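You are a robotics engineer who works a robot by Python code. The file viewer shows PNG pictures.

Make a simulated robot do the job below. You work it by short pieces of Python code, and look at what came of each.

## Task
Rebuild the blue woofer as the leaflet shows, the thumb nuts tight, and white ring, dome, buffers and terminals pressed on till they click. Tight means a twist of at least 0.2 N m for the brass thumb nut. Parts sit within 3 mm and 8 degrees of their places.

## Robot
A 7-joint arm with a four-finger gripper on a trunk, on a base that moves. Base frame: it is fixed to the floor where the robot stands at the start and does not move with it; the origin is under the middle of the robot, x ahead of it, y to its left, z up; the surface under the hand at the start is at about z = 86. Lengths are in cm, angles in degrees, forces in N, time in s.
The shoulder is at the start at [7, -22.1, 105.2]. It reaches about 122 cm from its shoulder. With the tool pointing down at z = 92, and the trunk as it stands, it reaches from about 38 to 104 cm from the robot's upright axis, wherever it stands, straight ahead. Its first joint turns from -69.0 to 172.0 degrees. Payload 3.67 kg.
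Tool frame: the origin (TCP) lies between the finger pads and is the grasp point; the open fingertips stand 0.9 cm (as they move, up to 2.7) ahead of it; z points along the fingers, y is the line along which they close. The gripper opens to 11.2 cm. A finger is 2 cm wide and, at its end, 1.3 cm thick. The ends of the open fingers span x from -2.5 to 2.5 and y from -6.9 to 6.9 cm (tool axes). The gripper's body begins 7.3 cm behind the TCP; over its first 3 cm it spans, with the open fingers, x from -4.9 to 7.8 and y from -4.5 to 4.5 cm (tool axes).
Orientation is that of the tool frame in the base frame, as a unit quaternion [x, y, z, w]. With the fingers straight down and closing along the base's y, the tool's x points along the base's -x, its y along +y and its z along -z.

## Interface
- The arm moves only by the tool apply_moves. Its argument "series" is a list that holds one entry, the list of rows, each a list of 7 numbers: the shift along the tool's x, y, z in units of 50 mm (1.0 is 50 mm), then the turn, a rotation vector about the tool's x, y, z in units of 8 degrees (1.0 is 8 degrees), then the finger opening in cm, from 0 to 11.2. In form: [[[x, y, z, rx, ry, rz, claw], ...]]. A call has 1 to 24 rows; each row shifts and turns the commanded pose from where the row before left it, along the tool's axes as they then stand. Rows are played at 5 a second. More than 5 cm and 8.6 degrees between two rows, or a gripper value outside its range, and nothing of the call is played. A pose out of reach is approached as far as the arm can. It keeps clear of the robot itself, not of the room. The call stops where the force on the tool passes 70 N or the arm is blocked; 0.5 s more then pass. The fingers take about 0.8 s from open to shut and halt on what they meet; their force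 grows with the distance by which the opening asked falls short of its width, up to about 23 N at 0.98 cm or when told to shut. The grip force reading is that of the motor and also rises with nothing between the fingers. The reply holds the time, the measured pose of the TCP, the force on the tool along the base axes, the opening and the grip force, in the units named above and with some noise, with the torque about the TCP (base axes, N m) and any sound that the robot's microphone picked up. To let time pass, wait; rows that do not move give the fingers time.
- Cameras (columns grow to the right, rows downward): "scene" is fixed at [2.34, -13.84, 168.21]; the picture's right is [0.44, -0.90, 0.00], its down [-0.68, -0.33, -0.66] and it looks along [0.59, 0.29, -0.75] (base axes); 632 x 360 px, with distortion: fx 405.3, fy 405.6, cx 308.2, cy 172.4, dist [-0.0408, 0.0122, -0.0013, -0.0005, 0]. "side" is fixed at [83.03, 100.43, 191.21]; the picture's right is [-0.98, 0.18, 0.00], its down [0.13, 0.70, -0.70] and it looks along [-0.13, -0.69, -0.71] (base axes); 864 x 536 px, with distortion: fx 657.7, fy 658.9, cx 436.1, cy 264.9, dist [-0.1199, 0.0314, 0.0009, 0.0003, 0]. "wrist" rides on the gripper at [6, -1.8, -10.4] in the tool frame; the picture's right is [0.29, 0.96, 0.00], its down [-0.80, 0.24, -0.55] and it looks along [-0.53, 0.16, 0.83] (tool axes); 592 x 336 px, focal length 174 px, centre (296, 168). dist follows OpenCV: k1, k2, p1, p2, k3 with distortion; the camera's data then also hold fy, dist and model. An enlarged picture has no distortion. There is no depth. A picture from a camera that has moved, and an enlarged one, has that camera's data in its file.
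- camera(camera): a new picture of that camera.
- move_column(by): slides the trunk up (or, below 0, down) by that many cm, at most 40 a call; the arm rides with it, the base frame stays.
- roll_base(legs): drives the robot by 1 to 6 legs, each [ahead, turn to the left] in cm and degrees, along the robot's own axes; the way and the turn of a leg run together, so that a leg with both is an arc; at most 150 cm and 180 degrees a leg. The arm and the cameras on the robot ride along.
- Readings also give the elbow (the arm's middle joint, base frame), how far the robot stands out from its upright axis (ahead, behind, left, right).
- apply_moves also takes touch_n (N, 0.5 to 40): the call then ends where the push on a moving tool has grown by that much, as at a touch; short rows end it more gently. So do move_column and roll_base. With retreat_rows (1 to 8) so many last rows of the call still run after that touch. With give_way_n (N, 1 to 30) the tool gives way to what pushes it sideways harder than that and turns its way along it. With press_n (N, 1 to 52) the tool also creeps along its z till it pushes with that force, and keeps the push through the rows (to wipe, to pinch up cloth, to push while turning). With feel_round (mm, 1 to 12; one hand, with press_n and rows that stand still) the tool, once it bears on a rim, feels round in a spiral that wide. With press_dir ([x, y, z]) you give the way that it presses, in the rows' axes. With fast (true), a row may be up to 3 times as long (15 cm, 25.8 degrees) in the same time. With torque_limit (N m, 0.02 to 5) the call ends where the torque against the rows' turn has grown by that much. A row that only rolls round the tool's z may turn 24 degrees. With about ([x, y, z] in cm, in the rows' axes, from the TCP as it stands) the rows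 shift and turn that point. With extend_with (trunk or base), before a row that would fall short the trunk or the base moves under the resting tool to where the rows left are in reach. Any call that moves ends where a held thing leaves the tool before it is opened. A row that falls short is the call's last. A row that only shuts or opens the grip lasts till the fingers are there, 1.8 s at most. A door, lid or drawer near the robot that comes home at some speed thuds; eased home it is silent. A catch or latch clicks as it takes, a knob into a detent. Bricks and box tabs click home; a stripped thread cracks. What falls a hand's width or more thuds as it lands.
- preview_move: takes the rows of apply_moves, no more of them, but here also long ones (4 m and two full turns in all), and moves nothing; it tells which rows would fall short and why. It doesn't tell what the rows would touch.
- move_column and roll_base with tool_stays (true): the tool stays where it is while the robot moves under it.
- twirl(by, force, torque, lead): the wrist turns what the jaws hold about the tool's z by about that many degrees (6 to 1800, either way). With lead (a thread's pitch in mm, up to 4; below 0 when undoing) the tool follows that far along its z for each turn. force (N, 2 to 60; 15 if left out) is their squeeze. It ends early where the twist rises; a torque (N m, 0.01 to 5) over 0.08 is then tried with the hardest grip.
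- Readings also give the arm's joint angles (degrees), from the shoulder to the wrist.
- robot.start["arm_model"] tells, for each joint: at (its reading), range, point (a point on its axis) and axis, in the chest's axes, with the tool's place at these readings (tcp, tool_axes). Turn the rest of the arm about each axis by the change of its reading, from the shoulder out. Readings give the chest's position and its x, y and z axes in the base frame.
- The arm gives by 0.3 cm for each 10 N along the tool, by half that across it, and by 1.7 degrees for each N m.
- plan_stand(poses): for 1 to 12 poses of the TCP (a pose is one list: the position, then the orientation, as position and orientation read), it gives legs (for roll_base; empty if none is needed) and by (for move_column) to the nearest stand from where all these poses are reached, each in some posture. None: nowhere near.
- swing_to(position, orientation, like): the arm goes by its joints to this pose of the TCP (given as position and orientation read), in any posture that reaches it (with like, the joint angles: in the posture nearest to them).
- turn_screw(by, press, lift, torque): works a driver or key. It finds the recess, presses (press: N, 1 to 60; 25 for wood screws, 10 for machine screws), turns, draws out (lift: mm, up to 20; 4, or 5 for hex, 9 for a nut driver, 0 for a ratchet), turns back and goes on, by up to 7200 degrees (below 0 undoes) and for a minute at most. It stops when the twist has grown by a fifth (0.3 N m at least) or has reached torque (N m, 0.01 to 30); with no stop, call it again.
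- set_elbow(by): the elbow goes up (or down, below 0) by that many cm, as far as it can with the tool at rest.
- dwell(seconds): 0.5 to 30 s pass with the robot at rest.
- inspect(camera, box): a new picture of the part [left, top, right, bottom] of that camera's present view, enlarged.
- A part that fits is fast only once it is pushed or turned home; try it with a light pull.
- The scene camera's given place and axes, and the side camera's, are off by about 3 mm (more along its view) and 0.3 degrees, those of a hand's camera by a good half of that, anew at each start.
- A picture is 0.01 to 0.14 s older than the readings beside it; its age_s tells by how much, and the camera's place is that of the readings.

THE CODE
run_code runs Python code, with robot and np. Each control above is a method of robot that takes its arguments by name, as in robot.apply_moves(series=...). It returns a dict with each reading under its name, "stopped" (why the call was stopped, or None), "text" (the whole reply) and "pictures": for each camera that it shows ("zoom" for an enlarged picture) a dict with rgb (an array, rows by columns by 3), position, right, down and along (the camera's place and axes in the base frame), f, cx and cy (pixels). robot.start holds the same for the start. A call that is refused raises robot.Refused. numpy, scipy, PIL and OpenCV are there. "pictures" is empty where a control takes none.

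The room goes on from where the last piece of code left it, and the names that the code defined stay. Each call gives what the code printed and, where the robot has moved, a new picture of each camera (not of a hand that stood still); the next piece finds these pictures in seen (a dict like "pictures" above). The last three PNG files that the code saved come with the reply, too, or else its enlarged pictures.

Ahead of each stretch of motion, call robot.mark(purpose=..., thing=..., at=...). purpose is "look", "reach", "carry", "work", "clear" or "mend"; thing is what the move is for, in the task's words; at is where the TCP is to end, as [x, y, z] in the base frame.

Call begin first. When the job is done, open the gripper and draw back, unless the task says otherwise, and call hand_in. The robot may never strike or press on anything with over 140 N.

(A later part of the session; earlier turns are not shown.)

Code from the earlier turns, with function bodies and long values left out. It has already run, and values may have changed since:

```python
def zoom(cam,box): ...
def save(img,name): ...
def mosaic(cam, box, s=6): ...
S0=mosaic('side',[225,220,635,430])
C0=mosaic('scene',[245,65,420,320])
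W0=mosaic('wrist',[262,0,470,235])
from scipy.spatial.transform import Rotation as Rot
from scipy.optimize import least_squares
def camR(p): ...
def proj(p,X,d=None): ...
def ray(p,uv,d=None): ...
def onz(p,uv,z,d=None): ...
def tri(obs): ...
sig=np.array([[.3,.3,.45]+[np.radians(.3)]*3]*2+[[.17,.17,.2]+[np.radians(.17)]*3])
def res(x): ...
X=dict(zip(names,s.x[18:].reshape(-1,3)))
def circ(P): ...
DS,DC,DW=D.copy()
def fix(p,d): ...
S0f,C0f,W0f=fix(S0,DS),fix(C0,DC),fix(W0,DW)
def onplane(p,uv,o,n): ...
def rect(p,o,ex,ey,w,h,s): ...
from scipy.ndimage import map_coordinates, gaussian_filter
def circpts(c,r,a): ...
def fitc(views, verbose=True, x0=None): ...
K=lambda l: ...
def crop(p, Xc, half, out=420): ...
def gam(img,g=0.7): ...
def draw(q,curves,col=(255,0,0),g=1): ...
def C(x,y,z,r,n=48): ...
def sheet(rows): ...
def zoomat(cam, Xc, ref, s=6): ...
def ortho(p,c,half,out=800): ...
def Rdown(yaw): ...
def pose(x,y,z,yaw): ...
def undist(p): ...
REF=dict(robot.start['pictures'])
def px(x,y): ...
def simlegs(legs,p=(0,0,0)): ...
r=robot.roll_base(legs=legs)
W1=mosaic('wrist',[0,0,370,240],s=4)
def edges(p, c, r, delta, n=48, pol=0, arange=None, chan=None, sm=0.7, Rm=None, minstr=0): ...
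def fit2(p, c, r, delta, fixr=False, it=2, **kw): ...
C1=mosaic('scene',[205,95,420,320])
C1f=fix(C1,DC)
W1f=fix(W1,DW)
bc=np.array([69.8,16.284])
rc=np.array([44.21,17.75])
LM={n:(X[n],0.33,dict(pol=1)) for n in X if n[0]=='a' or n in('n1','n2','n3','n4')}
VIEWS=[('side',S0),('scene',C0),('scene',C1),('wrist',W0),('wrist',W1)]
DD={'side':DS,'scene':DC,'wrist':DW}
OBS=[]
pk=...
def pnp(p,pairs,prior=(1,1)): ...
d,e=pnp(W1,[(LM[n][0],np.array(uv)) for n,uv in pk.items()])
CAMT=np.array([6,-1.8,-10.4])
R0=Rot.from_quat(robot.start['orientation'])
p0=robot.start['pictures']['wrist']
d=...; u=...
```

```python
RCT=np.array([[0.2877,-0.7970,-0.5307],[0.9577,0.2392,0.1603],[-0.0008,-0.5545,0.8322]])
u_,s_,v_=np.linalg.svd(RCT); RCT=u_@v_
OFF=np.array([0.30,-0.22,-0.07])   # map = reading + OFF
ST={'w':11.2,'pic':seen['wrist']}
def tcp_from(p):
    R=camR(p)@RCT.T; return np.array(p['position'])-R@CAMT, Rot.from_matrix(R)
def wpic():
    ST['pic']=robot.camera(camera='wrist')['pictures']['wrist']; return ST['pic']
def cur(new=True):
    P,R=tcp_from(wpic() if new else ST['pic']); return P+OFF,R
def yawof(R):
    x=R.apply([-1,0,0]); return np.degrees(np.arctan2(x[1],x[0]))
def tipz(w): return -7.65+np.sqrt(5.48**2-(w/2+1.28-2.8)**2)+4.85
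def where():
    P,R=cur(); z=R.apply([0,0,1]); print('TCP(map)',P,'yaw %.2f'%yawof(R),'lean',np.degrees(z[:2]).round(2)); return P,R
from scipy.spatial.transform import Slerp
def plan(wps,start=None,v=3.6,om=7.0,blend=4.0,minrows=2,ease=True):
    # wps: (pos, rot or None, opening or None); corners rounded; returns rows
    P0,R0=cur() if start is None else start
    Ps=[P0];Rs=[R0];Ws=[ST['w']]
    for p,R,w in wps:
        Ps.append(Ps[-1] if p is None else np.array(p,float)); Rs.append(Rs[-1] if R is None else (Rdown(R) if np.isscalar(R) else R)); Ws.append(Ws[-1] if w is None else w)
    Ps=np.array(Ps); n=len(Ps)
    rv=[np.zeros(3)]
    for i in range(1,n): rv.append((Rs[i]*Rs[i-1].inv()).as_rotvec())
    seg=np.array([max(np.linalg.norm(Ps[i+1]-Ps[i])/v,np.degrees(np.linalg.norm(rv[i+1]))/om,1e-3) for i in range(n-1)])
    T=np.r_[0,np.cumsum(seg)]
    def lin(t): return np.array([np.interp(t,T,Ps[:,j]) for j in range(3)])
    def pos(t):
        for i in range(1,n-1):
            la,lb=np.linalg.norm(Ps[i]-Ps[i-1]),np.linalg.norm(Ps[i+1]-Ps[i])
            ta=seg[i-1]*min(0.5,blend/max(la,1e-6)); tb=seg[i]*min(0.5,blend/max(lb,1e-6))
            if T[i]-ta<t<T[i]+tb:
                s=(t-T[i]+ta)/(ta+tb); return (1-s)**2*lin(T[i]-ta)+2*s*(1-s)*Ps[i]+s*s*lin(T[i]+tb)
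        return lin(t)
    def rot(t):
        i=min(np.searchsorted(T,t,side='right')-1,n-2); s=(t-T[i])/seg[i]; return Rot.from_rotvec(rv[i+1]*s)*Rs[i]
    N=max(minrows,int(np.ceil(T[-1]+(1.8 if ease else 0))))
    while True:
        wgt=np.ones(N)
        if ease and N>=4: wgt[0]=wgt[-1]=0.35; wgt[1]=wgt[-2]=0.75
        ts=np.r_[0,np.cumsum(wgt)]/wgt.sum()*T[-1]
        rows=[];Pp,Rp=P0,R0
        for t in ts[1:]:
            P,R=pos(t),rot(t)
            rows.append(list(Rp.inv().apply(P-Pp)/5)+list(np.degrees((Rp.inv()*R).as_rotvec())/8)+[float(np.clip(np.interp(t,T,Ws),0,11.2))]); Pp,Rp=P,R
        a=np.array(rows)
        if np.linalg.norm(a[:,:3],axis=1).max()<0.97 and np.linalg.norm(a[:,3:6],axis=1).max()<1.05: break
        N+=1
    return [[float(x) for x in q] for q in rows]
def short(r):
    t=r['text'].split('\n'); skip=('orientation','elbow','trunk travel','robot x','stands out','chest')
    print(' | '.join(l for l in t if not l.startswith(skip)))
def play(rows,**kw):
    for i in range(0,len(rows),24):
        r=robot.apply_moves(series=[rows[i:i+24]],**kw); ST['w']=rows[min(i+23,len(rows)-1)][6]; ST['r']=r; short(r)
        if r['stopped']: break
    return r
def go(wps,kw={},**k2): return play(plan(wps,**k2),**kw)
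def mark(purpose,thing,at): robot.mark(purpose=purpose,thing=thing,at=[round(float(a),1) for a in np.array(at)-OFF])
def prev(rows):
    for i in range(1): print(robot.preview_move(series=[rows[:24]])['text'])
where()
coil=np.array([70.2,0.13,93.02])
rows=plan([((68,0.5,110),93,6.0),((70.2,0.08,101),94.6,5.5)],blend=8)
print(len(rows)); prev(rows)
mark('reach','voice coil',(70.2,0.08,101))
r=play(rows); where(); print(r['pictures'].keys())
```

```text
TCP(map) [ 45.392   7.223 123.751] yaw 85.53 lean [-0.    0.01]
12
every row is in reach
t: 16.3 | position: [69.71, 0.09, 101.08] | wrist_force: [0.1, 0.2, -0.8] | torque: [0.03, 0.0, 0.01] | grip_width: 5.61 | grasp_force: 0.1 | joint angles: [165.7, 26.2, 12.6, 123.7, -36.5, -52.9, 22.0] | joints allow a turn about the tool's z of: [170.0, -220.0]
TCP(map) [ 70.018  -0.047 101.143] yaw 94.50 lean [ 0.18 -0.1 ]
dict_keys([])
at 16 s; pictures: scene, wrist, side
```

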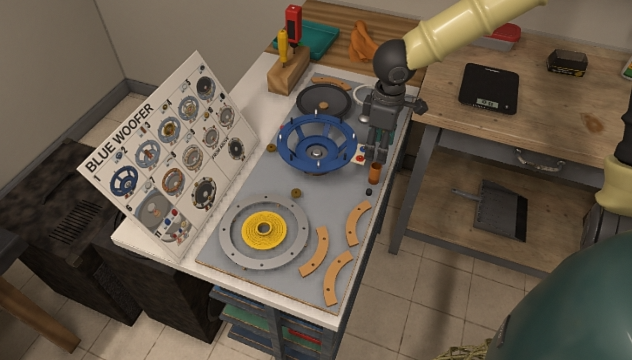

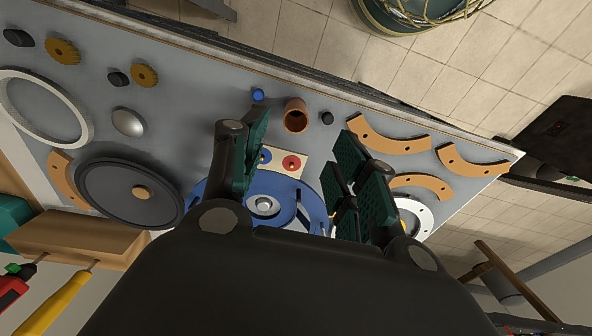

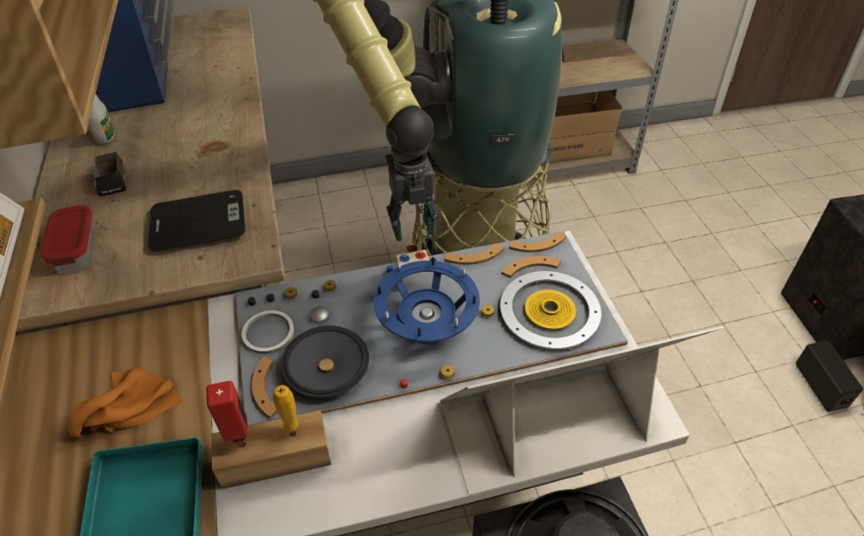

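```python
LM['coil']=(np.array([70.2,0.13,93.02]),1.24,dict(pol=1))
LM['dr']=(np.array([69.14,4.26,94.72]),1.1,dict(pol=1)); LM['db']=(np.array([72.51,4.53,94.72]),1.1,dict(pol=1))
for vi in (0,2,3):
    cn,p=VIEWS[vi]; pf=fix(p,DD[cn]); o=fit2(pf,LM['coil'][0],1.24,0.1,it=3,pol=1); OBS.append((vi,'coil',proj(pf,o[0])[0]))
OBS=[o for o in OBS if o[0]!=4]
BO=np.array([0.30,-0.22,-0.07,0,0,0.])  # base offset: shift, small rotation about (70,16,92)
PIV=np.array([70,16,92.])
def wfix(p,dw=None,bo=None,nz=None):
    q=fix(p,DD['wrist'] if dw is None else dw); bo=BO if bo is None else bo
    Rm=Rot.from_rotvec(bo[3:]).as_matrix()
    q['position']=PIV+Rm@(q['position']-PIV)+bo[:3]
    for a in('right','down','along'): q[a]=Rm@q[a]
    return q if nz is None else fix(q,nz)
def measure(pf,namesl,delta=0.25,mn=26,verbose=True):
    out={};line=[]
    for n in namesl:
        c,rr,kw=LM[n]; uv=proj(pf,c)[0]
        if not(5<uv[0]<pf['rgb'].shape[1]-5 and 5<uv[1]<pf['rgb'].shape[0]-5) or (c-pf['position'])@pf['along']<0: continue
        o=fit2(pf,c,rr,delta,it=3,**kw)
        if o and o[3]>=mn and abs(o[1]-rr)<0.06 and np.linalg.norm(o[0]-c)<0.45:
            out[n]=proj(pf,o[0])[0]; line.append('%s(%.2f,%.2f)'%(n,*(o[0]-c)[:2]))
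    if verbose: print(' '.join(line))
    return out
for n,uv in measure(wfix(W1),LM).items(): OBS.append((4,n,uv))
W2=mosaic('wrist',[20,20,480,200],s=4); VIEWS.append(('wrist',W2))
for n,uv in measure(wfix(W2),LM).items(): OBS.append((5,n,uv))
save(draw(wfix(W2),[C(*LM[n][0],LM[n][1],16) for n in LM if n[0]!='h']),'a.png')
def BA():
    global BO,OFF
    nm=sorted({o[1] for o in OBS}); wv=[i for i,(c,p) in enumerate(VIEWS) if c=='wrist']
    grp=[[n for n in nm if n[0]=='a' and len(n)==3],[n for n in nm if n[0]=='h'],[n for n in nm if n in('n1','n2','n3','n4')],['dr','db']]
    byv={vi:([nm.index(o[1]) for o in OBS if o[0]==vi],np.array([o[2] for o in OBS if o[0]==vi])) for vi in range(len(VIEWS))}
    lite=[(c,{a:b for a,b in p.items() if a!='rgb'}) for c,p in VIEWS]
    def unpack(x): return x[:18].reshape(3,6),x[18:24],x[24:24+6*len(wv)].reshape(-1,6),x[24+6*len(wv):].reshape(-1,3)
    def rs(x):
        Dd,bo,nz,Xs=unpack(x); r=[]
        for vi,(c,p) in enumerate(lite):
            ix,uv=byv[vi]
            if not ix: continue
            q=fix(p,Dd[0]) if c=='side' else fix(p,Dd[1]) if c=='scene' else wfix(p,Dd[2],bo*(vi!=3),nz[wv.index(vi)])
            r.append(((proj(q,Xs[ix])-uv)/0.35).ravel())
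        for g in grp:
            z=np.array([Xs[nm.index(n),2] for n in g]); r.append((z-z.mean())/0.01)
        r+= [(Dd/sig).ravel(),bo/np.array([1,1,.03,np.radians(.02),np.radians(.02),np.radians(.5)]),(nz/np.array([.04]*3+[np.radians(.05)]*3)).ravel()]
        return np.concatenate(r)
    x0=np.r_[DD['side'],DD['scene'],DD['wrist'],BO,np.zeros(6*len(wv)),np.ravel([LM[n][0] for n in nm])]
    s=least_squares(rs,x0,loss='soft_l1',x_scale='jac',max_nfev=30); Dd,bo,nz,Xs=unpack(s.x)
    DD['side'],DD['scene'],DD['wrist']=Dd; BO=bo; OFF=bo[:3].copy()
    ch=np.array([Xs[i]-LM[n][0] for i,n in enumerate(nm)])
    for i,n in enumerate(nm): LM[n]=(Xs[i],)+LM[n][1:]
    print('rms',np.sqrt(np.mean(s.fun**2)).round(2),'map change mean',ch.mean(0),'sd',ch.std(0))
    print('cams',np.c_[Dd[:,:3],np.degrees(Dd[:,3:])]); print('base',bo[:3],np.degrees(bo[3:])); print('noise',np.c_[nz[:,:3],np.degrees(nz[:,3:])])
BA(); print(LM['coil'][0],LM['dr'][0],LM['db'][0],LM['a1a'][0])
```

```text
a1a(-0.09,0.08) a1b(-0.07,0.09) a2a(-0.09,0.09) a2b(-0.07,0.08) a3a(-0.07,0.07) a3b(-0.07,0.08) a4a(-0.18,-0.03) a4b(-0.15,-0.03) n1(-0.06,0.05) n3(-0.14,0.03) h0(-0.04,0.06) h1(-0.03,0.07) h2(-0.03,0.09) h3(-0.04,0.10) h4(-0.06,0.09) h5(-0.07,0.07) h6(-0.06,0.06) h7(-0.05,0.05) dr(-0.09,0.06) db(-0.08,0.05) coil(-0.12,0.07)
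a1a(-0.13,-0.08) a1b(-0.12,-0.08) a2a(-0.18,-0.08) a2b(-0.18,-0.10) a3a(-0.14,-0.09) a3b(-0.17,-0.09) a4a(-0.18,-0.15) a4b(-0.16,-0.15) n3(-0.11,-0.10) n4(-0.13,-0.08) h6(-0.16,-0.09) dr(-0.18,-0.02) db(-0.15,-0.02) coil(-0.12,-0.08)
rms 0.28 map change mean [-0.053 -0.08   0.077] sd [0.038 0.04  0.027]
cams [[-0.017 -0.005  0.299 -0.115 -0.146 -0.019]
 [-0.035 -0.143  0.072 -0.362  0.382  0.16 ]
 [-0.064 -0.062 -0.066 -0.116 -0.146  0.131]]
base [ 0.233 -0.169 -0.002] [ 0.001 -0.003  0.033]
noise [[ 0.001  0.001 -0.004 -0.035  0.026  0.007]
 [ 0.01  -0.016 -0.032  0.051 -0.001 -0.015]
 [-0.015  0.011  0.036 -0.016 -0.04   0.017]]
[70.111  0.059 93.075] [69.021  4.173 94.881] [72.395  4.438 94.88 ] [59.427  0.009 88.095]
at 16 s; pictures: a.png
```

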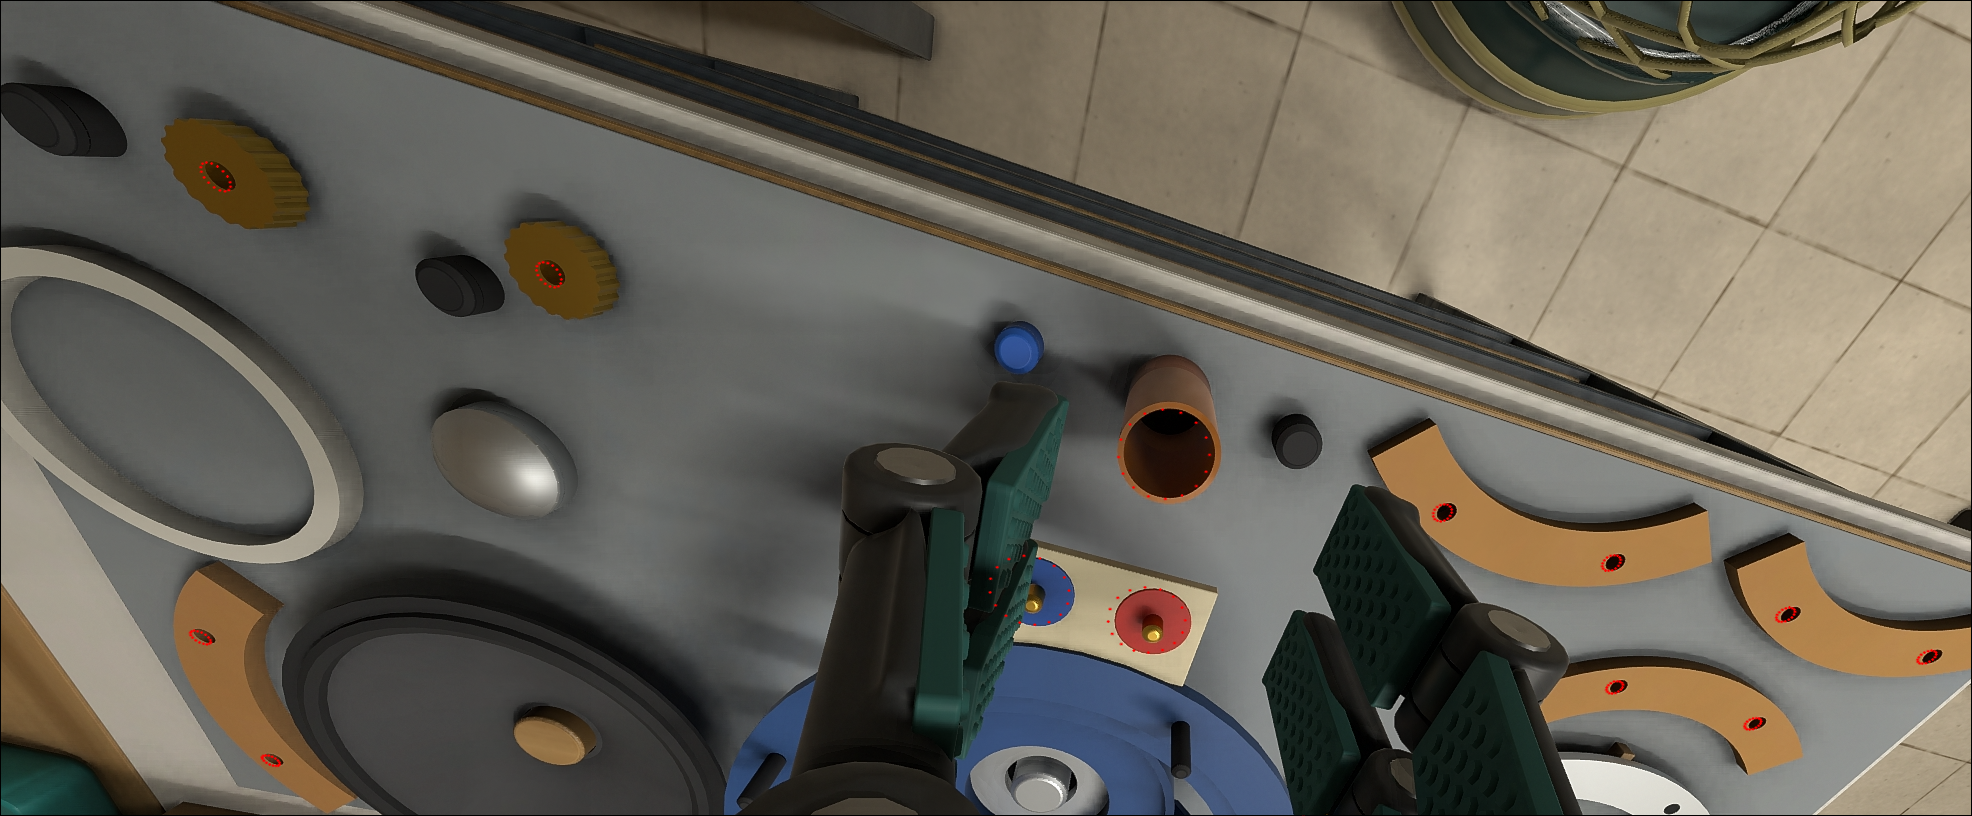

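```python
def Z(cam,Xc,s=6):
    if cam=='wrist':
        ref=dict(ST['pic']); return wfix(zoomat(cam,np.array(Xc)-OFF,ref,s))
    return fix(zoomat(cam,Xc,REF[cam],s),DD[cam])
def cur(new=True):
    P,R=tcp_from(wpic() if new else ST['pic']); Rm=Rot.from_rotvec(BO[3:]); return PIV+Rm.apply(P-PIV)+BO[:3],Rm*R
P,R=where()
def fingers(P,R,w):
    cs=[]; tz=tipz(w); kz=tz-4.85
    for sy in(1,-1):
        for x0,x1 in((0.5,2.5),(-2.5,-0.5)):
            cs.append(P+R.apply([[x,sy*w/2,tz] for x in np.linspace(x0,x1,9)]))
        for sx in(2.6,-2.6):
            cs.append(P+R.apply([[sx,sy*(w/2+1.28)+0.55*np.cos(a),kz+0.55*np.sin(a)] for a in np.linspace(0,6.28,14)]))
    return cs
zs,zc=Z('side',P),Z('scene',P)
a,b=crop(zs,P,7,800),crop(zc,P,7,800)
save(np.hstack([draw(a,fingers(P,R,5.6),g=.5),draw(b,fingers(P,R,5.6),g=.5)]),'a.png')
W2f=wfix(W2); save(draw(W2f,fingers(P,R,5.6),g=.5)[300:816,750:1650],'b.png')
```

```text
TCP(map) [ 69.959   0.003 101.21 ] yaw 94.53 lean [ 0.19 -0.1 ]
at 16 s; pictures: a.png, b.png
```

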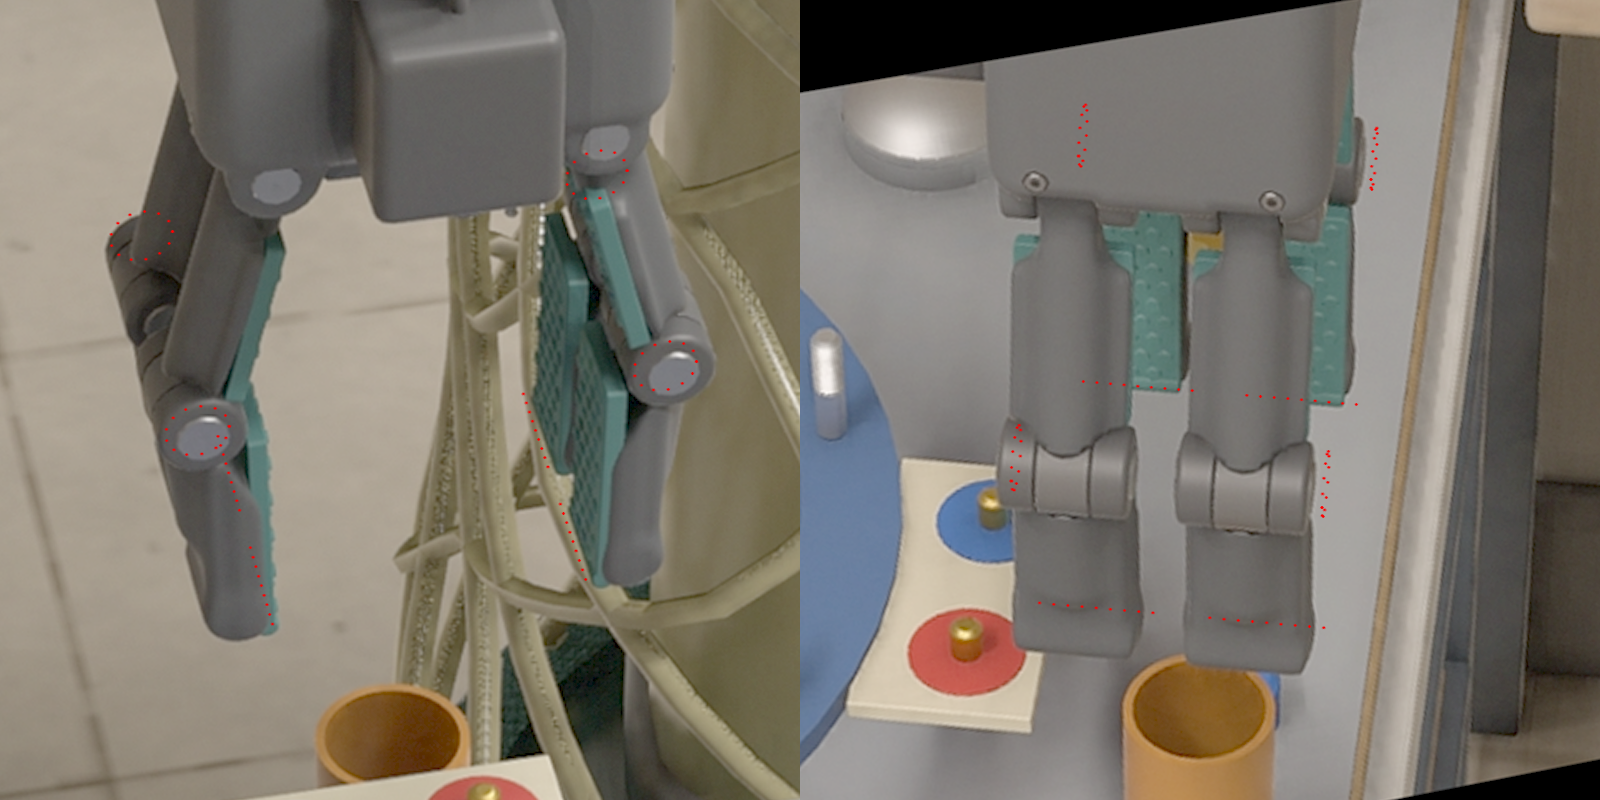

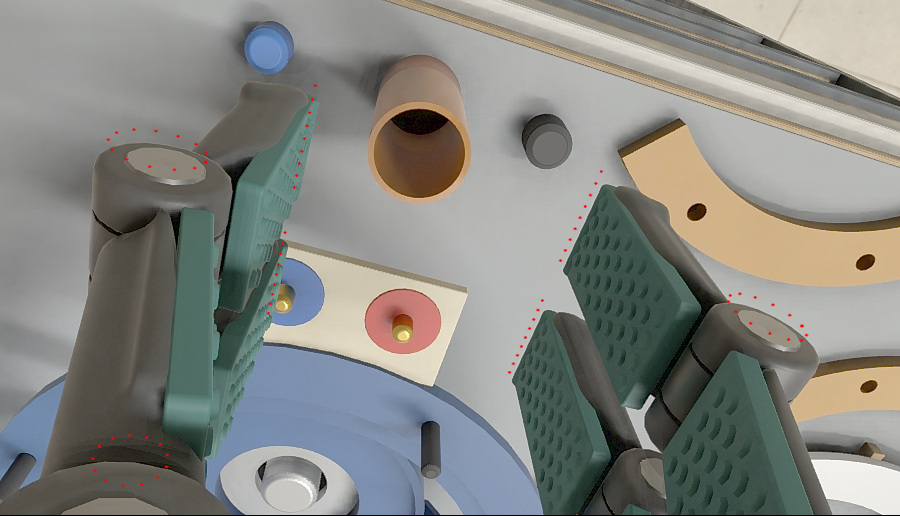

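```python
Rx=R.as_matrix()
Rpin=np.stack([Rx[:,1],Rx[:,2],Rx[:,0]],1)
def pinfit(p,uv0,Xguess,rr=0.43):
    c=onplane(p,uv0,Xguess,Rx[:,0])[0]
    for it in range(3):
        uv,st,_=edges(p,c,rr,0.1,Rm=Rpin,pol=-1); Q=(onplane(p,uv,c,Rx[:,0])-c)@Rpin
        s=least_squares(lambda x:np.hypot(Q[:,0]-x[0],Q[:,1]-x[1])-x[2],[0,0,rr],loss='cauchy',f_scale=.02); c=c+Rpin@np.r_[s.x[:2],0]; rr=s.x[2]
    print(rr,np.median(abs(s.fun)),R.inv().apply(c-P)); return proj(p,c)[0],c
GOBS=[]  # (camera name, raw picture, uv, raw wrist picture of that pose, kind, sx, sy, w)
zs_raw=zoomat('side',P,REF['side']); zc_raw=zoomat('scene',P,REF['scene'])
for uv,sy in (((204,437),-1),((673,372),1)):
    _,c=pinfit(a,uv,P+R.apply([-2.85,0,0])); GOBS.append(('side',zs_raw,proj(zs,c)[0],5,'pin',-1,sy,5.6))
for uv,sy in (((916,464),-1),((1519,627),1)):
    u2,c=pinfit(W2f,uv,P+R.apply([2.4,0,0])); GOBS.append(('wrist',W2,u2,5,'pin',1,sy,5.6))
for uv in ((1003,462),(1311,487)):
    print(R.inv().apply(onplane(b,np.array(uv)-[800,0],P+R.apply([0,4.08,0]),Rx[:,1])[0]-P))
for uv in ((1131,467),(1182,478)):
    print(R.inv().apply(onplane(b,np.array(uv)-[800,0],P+R.apply([0,4.08,0]),Rx[:,1])[0]-P))
for uv in ((1178,390),(1342,404)):
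    print('far tip',R.inv().apply(onplane(b,np.array(uv)-[800,0],P+R.apply([0,-2.72,0]),Rx[:,1])[0]-P),tipz(5.6))
```

```text
0.46483758000928 0.011291198651020545 [-2.85  -4.022 -2.349]
0.4511205363244965 0.010691359037765635 [-2.85   4.178 -2.318]
0.4471888364923085 0.005301669430320954 [ 2.4   -4.001 -2.214]
0.4399336613426128 0.004413274278599166 [ 2.4    4.272 -2.248]
[-2.818  4.08  -2.184]
[ 2.367  4.08  -2.214]
[-0.655  4.08  -2.324]
[ 0.202  4.08  -2.167]
far tip [-0.741 -2.72   2.476] 2.528414398298991
far tip [ 2.255 -2.72   2.482] 2.528414398298991
at 16 s; pictures: 170_zoom.png, 171_zoom.png
```

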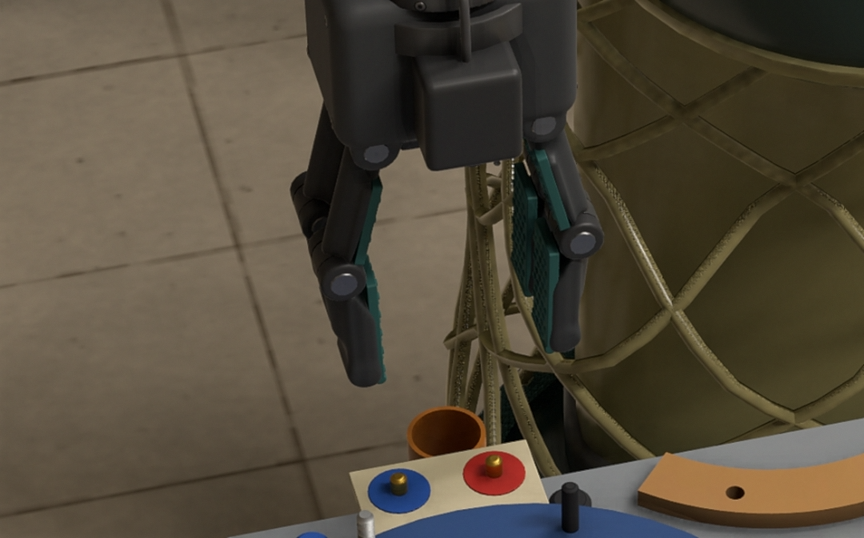

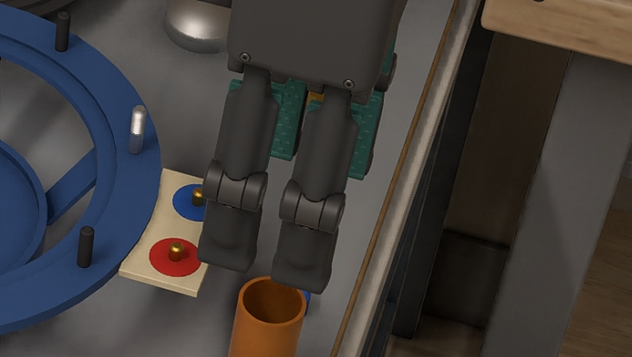

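```python
_zoom0=zoom
def nopic(): save(np.zeros((4,4,3),np.uint8),'z.png')
def BA(verbose=True):
    global BO,OFF
    nm=sorted({o[1] for o in OBS}); wv=[i for i,(c,p) in enumerate(VIEWS) if c=='wrist']
    grp=[[n for n in nm if n[0]=='a' and len(n)==3],[n for n in nm if n[0]=='h'],[n for n in nm if n in('n1','n2','n3','n4')],['dr','db']]
    byv={vi:([nm.index(o[1]) for o in OBS if o[0]==vi],np.array([o[2] for o in OBS if o[0]==vi])) for vi in range(len(VIEWS))}
    lite=[(c,{a:b for a,b in p.items() if a!='rgb'}) for c,p in VIEWS]
    def unpack(x): return x[:18].reshape(3,6),x[18:24],x[24:24+6*len(wv)].reshape(-1,6),x[24+6*len(wv):].reshape(-1,3)
    def rs(x):
        Dd,bo,nz,Xs=unpack(x); r=[]; Q={}
        for vi,(c,p) in enumerate(lite):
            ix,uv=byv[vi]
            q=fix(p,Dd[0]) if c=='side' else fix(p,Dd[1]) if c=='scene' else wfix(p,Dd[2],bo*(vi!=3),nz[wv.index(vi)]); Q[vi]=q
            if ix: r.append(((proj(q,Xs[ix])-uv)/0.35).ravel())
        for cn,p,uv,vi,kind,sx,sy,w in GOBS:
            Rc=camR(Q[vi])@Rot.from_rotvec(Dd[2,3:]).as_matrix().T; pc=Q[vi]['position']-Rc@Dd[2,:3]; Rt=Rc@RCT.T; Pt=pc-Rt@CAMT
            Xp=Pt+Rt@np.array([2.62*sx,sy*(w/2+1.32),tipz(w)-4.82])
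            q=Q[vi] if cn=='wrist' else fix(p,Dd[0 if cn=='side' else 1])
            r.append((proj(q,Xp)[0]-uv)/(q['f']/np.linalg.norm(Xp-q['position'])*0.02))
        for g in grp:
            z=np.array([Xs[nm.index(n),2] for n in g]); r.append((z-z.mean())/0.01)
        r+= [(Dd/sig).ravel(),bo/np.array([1,1,.03,np.radians(.02),np.radians(.02),np.radians(.5)]),(nz/np.array([.04]*3+[np.radians(.05)]*3)).ravel()]
        return np.concatenate(r)
    x0=np.r_[DD['side'],DD['scene'],DD['wrist'],BO,np.zeros(6*len(wv)),np.ravel([LM[n][0] for n in nm])]
    s=least_squares(rs,x0,loss='soft_l1',x_scale='jac',max_nfev=40); Dd,bo,nz,Xs=unpack(s.x)
    DD['side'],DD['scene'],DD['wrist']=Dd; BO=bo; OFF=bo[:3].copy()
    ch=np.array([Xs[i]-LM[n][0] for i,n in enumerate(nm)])
    for i,n in enumerate(nm): LM[n]=(Xs[i],)+LM[n][1:]
    print('rms',np.sqrt(np.mean(s.fun**2)).round(2),'map change mean',ch.mean(0),'sd',ch.std(0))
    if verbose:
        print('cams',np.c_[Dd[:,:3],np.degrees(Dd[:,3:])]); print('base',bo[:3],np.degrees(bo[3:])); print('noise',np.c_[nz[:,:3],np.degrees(nz[:,3:])])
BA(); P,R=where()
coil=LM['coil'][0]; print('coil',coil, 'in tool',R.inv().apply(coil-P))
S0f,C0f,C1f=fix(S0,DD['side']),fix(C0,DD['scene']),fix(C1,DD['scene']); W0f=wfix(W0,bo=np.zeros(6)); W1f=wfix(W1); W2f=wfix(W2)
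def fit3(pics,c,r,delta,fixr=False,fixz=False,it=3,kws=None,**kw):
    x=np.r_[c,r].astype(float)
    for i in range(it):
        E=[]
        for j,p in enumerate(pics):
            k2=dict(kw); k2.update(kws[j] if kws else {})
            uv,st,_=edges(p,x[:3],x[3],delta,**k2)
            if len(uv)>3: E.append((p,uv[st>0.3*np.median(st)]))
        def rs(y):
            o=[]
            for p,uv in E:
                Q=onz(p,uv,y[2]); o.append(np.hypot(Q[:,0]-y[0],Q[:,1]-y[1])-y[3])
            return np.r_[np.concatenate(o),(y[3]-r)*(30 if fixr else 0),(y[2]-c[2])*(30 if fixz else 0)]
        s=least_squares(rs,x,loss='cauchy',f_scale=0.02); x=s.x; delta=max(delta*.6,.05)
    return x,round(float(np.median(abs(s.fun))),3),int((abs(s.fun)<.03).sum())
pics=[S0f,C1f,W0f]; c0=LM['dr'][0]*0+[69.72,16.2,0]
for nme,z,rr,pol in (('flange outer',95.1,10.36,0),('step',95.1,8.4,0),('inner',94.87,7.6,0),('seatwall out',91.7,5.67,0),('seatwall in',91.7,5.35,0),('seat hole',91.3,2.98,0),('gap',90.3,1.53,1)):
    print(nme,fit3(pics,c0+[0,0,z],rr,0.13,n=90,pol=pol))
nopic()
```

```text
rms 0.33 map change mean [-0.18  -0.086 -0.09 ] sd [0.039 0.025 0.004]
cams [[ 0.176 -0.021  0.182 -0.109 -0.166 -0.041]
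 [-0.006  0.054 -0.186 -0.364  0.36   0.138]
 [-0.125 -0.245 -0.172 -0.119 -0.116  0.096]]
base [-0.048 -0.109 -0.005] [ 0.003 -0.004  0.018]
noise [[ 0.     0.01  -0.006 -0.035  0.018  0.019]
 [ 0.022 -0.001 -0.037  0.042 -0.003 -0.018]
 [-0.025 -0.007  0.061 -0.018 -0.042  0.014]]
TCP(map) [ 69.674   0.063 101.207] yaw 94.52 lean [ 0.19 -0.1 ]
coil [69.959 -0.044 92.992] in tool [ 0.113 -0.25   8.215]
flange outer (array([69.605, 16.135, 94.975, 10.357]), 0.012, 174)
step (array([69.596, 16.119, 94.955,  8.465]), 0.011, 167)
inner (array([69.605, 16.128, 94.772,  7.664]), 0.013, 166)
seatwall out (array([69.594, 16.115, 91.559,  5.68 ]), 0.011, 173)
seatwall in (array([69.727, 16.268, 91.694,  5.405]), 0.026, 76)
seat hole (array([69.605, 16.137, 91.187,  2.984]), 0.007, 209)
gap (array([69.595, 16.116, 90.175,  1.538]), 0.013, 187)
at 16 s; pictures: none, as the robot has not moved
```

```python
bc=np.array([69.60,16.125]); ZF=94.97
def grip(w,n=1,**kw):
    return play([[0,0,0,0,0,0,float(w)]]*n,**kw)
g=np.array([coil[0],coil[1]-0.04,93.8])
mark('reach','voice coil',g)
go([((g[0],g[1],98),94.6,4.6),(g,None,4.3)],v=1.8,blend=1); where()
grip(2.1); P,R=where()
```

```text
t: 18.2 | position: [70.12, 0.0, 93.63] | wrist_force: [0.2, 0.8, 0.5] | torque: [0.02, 0.0, -0.01] | grip_width: 4.37 | grasp_force: 0.2 | joint angles: [160.0, 25.1, 10.0, 126.5, -40.6, -43.6, 24.1] | joints allow a turn about the tool's z of: [180.0, -220.0]
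TCP(map) [70.182  0.07  93.708] yaw 94.49 lean [-0.06  0.21]
t: 18.7 | position: [70.11, -0.02, 93.58] | wrist_force: [-0.4, -0.7, 0.0] | mean force: [0.08, -0.29, -0.06] | torque: [-0.01, 0.01, -0.01] | grip_width: 2.08 | grasp_force: 0.0 | joint angles: [160.0, 25.0, 10.0, 126.6, -40.6, -43.5, 24.2] | joints allow a turn about the tool's z of: [180.0, -220.0]
TCP(map) [70.167  0.037 93.657] yaw 94.50 lean [-0.08  0.2 ]
at 19 s; pictures: scene, wrist, side
```

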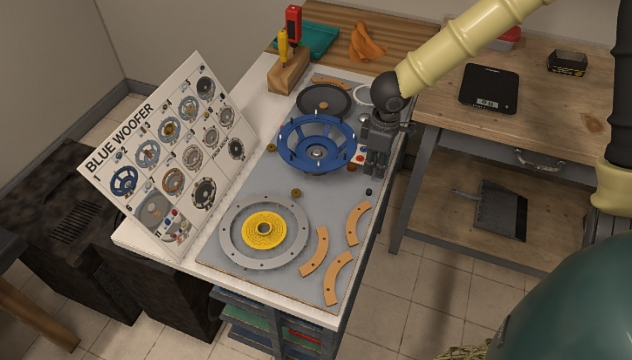

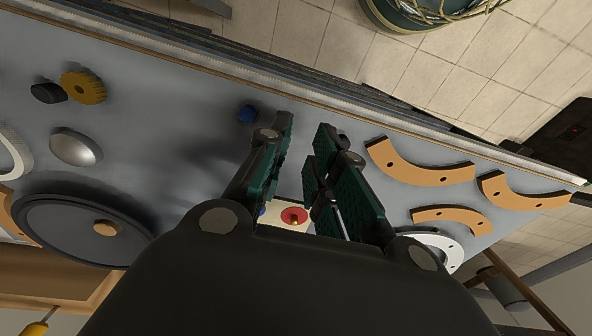

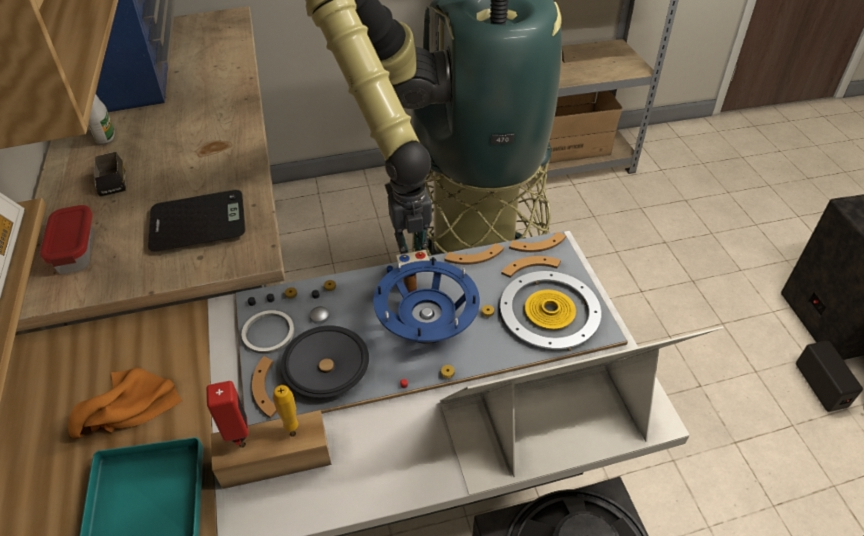

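```python
c=np.array([70,4,89.])
zs,zc=Z('side',c),Z('scene',c)
save(np.hstack([gam(crop(zs,c,8,800)['rgb'],.6),gam(crop(zc,c,8,800)['rgb'],.6)]),'a.png')
W3=mosaic('wrist',[210,90,400,250],s=5); save(gam(W3['rgb'],.5),'b.png')
```

```text
at 19 s; pictures: a.png, b.png
```

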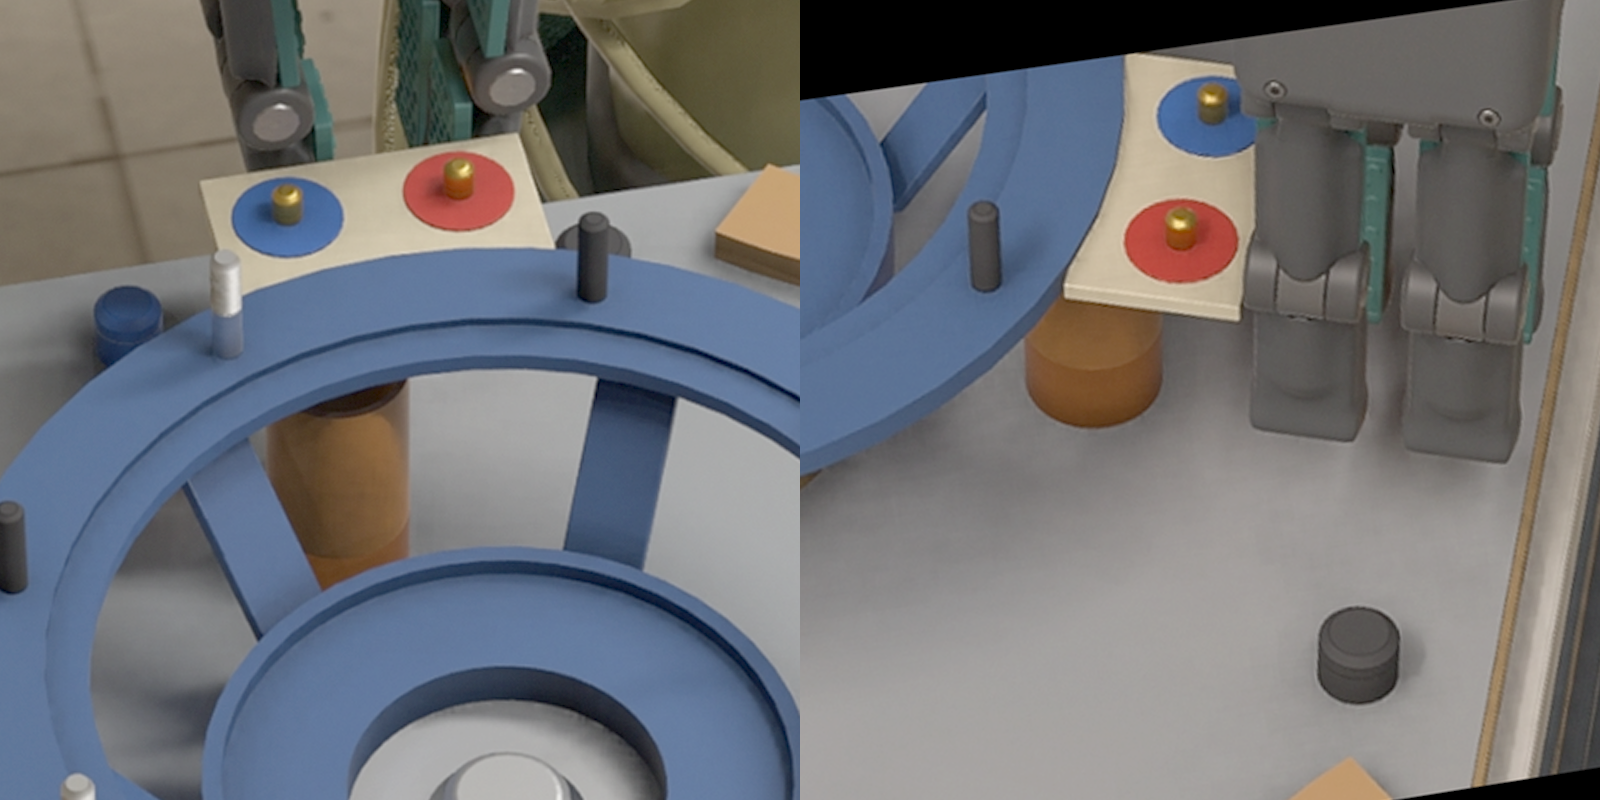

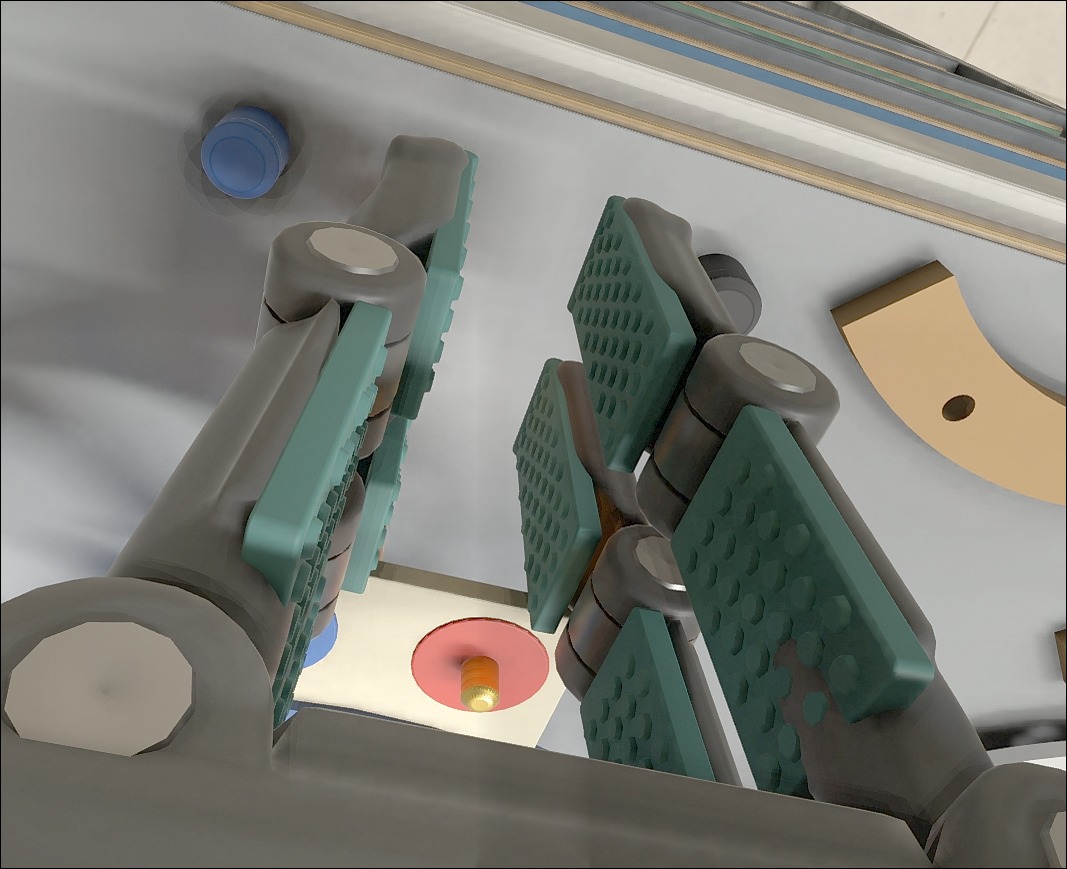

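```python
ZM=87.1
qa,qb=crop(zs,c,8,800),crop(zc,c,8,800)
def axis_from(q,uvl,uvr):
    cc,v=ray(q,[uvl,uvr]); n=[np.cross(x,[0,0,1.]) for x in v]; n=[x/np.linalg.norm(x) for x in n]; m=(n[0]+n[1]); m/=np.linalg.norm(m); return m[:2],m[:2]@cc[:2]
l1=axis_from(qa,(266,480),(409,480)); l2=axis_from(qb,(226,370),(362,370))
cx=np.linalg.solve([l1[0],l2[0]],[l1[1],l2[1]]); print(cx, 'radial',(cx-bc)@u, 'tangential',np.cross(u,cx-bc))
print('basket',fit3([zs,zc],np.r_[bc,91.56],5.68,0.15,n=90), measure(zs,['dr','db']) and '', measure(zc,['dr']) and '')
save(np.hstack([draw(q,[C(*cx,ZM,1.41),C(*cx,92.99,1.41)],g=.6) for q in(qa,qb)]),'a.png')
def Rtilt(head,phi):  # fingers point along heading, phi below the level; camera side up
    h=np.radians(head); p=np.radians(phi)
    z=np.array([np.cos(h)*np.cos(p),np.sin(h)*np.cos(p),-np.sin(p)]); x=np.array([np.cos(h)*np.sin(p),np.sin(h)*np.sin(p),np.cos(p)])
    return Rot.from_matrix(np.stack([x,np.cross(z,x),z],1))
def Rtilt2(head,phi):  # same, camera side down (as it comes by pitching from the present pose)
    return Rtilt(head,phi)*Rot.from_euler('z',180,degrees=True)
print(Rtilt2(94.6,90).as_quat(),Rdown(94.6).as_quat())
```

```text
[71.594  6.668] radial 9.58661843989399 tangential 1.2289926071986934
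dr(0.01,-0.00) db(0.01,0.00)
dr(0.00,-0.00)
basket (array([69.614, 16.145, 91.581,  5.679]), 0.004, 72)  
[ 0.735 -0.678 -0.    -0.   ] [-0.735  0.678  0.     0.   ]
at 19 s; pictures: a.png
```

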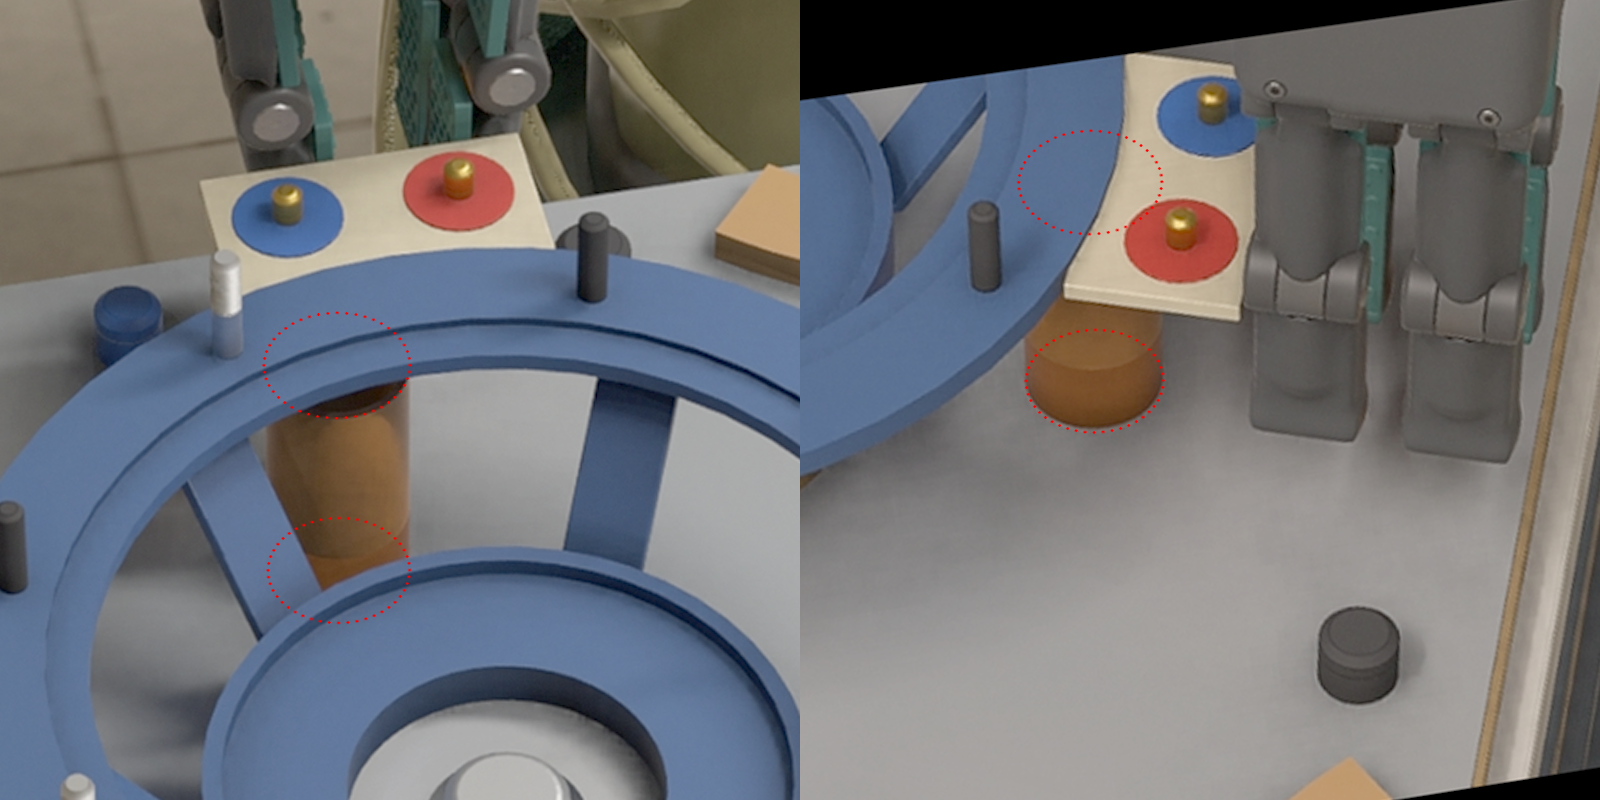

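```python
hd=94.6; hv=np.array([np.cos(np.radians(hd)),np.sin(np.radians(hd)),0])
Rl=Rtilt2(hd,12); zt=Rl.apply([0,0,1])
G=np.r_[cx,90.87]-1.4*hv; PRE=G-7.2*zt; print(G,PRE)
P,R=cur()
wps=[(P-1.6*hv+[0.3,0,0.4],Rtilt2(hd,86),3.0),((PRE[0],PRE[1],94.2),Rtilt2(hd,35),4.6),(PRE,Rl,4.6)]
rows=plan(wps,om=6,v=2); print(len(rows))
q=robot.preview_move(series=[rows]); print(q['text'])
rows2=plan(wps+[(G,None,None)],om=6.5,v=3); print(len(rows2)); print(robot.preview_move(series=[rows2])['text'])
```

```text
[71.706  5.272 90.87 ] [72.271 -1.748 92.367]
15
would fall short: row 8, 9, 10, 11, 12, 13, 14 (row 8: joint 1, 4 at its end (1 is at the shoulder); short by 0.2 cm and 6.0 degrees; the last pose is in reach with the trunk moved by 20.0 cm; with extend_with the robot looks for a place from which the rows are in reach)
17
would fall short: row 7, 8, 9, 10, 11, 12, 13, 14 (row 7: joint 1, 4 at its end (1 is at the shoulder); short by 0.2 cm and 3.0 degrees; the last pose is in reach with the trunk moved by 5.0 cm; with extend_with the robot looks for a place from which the rows are in reach)
at 19 s; pictures: scene, wrist, side
```

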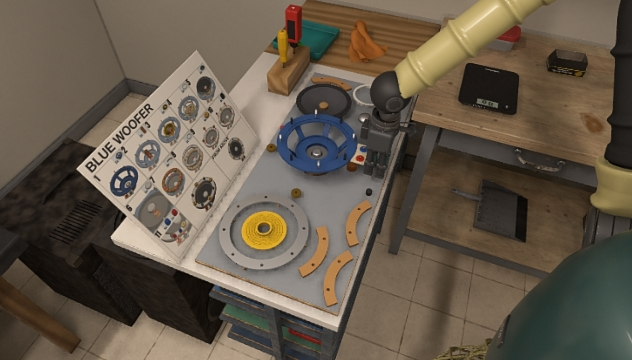

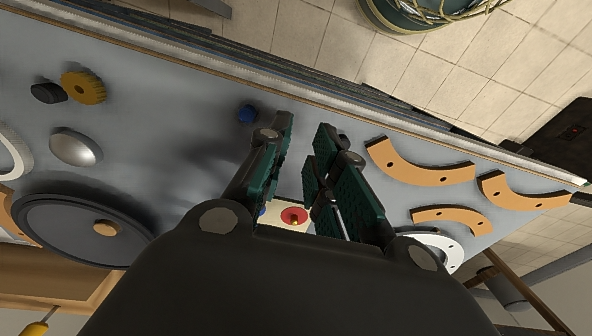

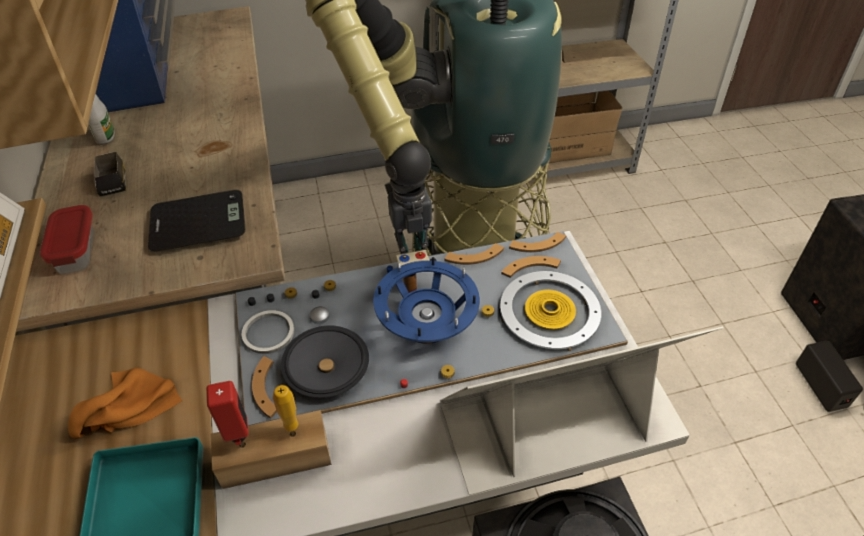

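```python
mark('mend','voice coil',PRE)
go([(P-2.0*hv+[0.8,0,0.8],Rtilt2(hd,82),3.2)],om=6,v=2)
r=robot.move_column(by=26,tool_stays=True); short(r); where()
wps=[((PRE[0],PRE[1]-0.2,94.2),Rtilt2(hd,35),4.6),(PRE,Rl,4.6)]
rows2=plan(wps+[(G,None,None)],om=6.5,v=3); print(len(rows2)); print(robot.preview_move(series=[rows2])['text'])
```

```text
t: 20.5 | position: [71.08, -1.99, 94.46] | wrist_force: [-0.7, -0.2, -0.3] | torque: [0.0, -0.06, -0.01] | grip_width: 3.45 | grasp_force: 0.0 | joint angles: [165.8, 25.1, 5.7, 132.4, -45.2, -34.9, 26.2] | joints allow a turn about the tool's z of: [210.0, -220.0]
t: 24.9 | position: [71.08, -1.94, 94.46] | wrist_force: [0.4, -0.6, -0.3] | torque: [0.0, -0.02, -0.01] | grip_width: 3.2 | grasp_force: 0.0 | joint angles: [133.1, 0.5, -7.5, 131.1, -53.6, 9.0, 39.1]
TCP(map) [71.131 -1.973 94.434] yaw 95.05 lean [-0.73  7.73]
16
every row is in reach
at 25 s; pictures: scene, wrist, side
```

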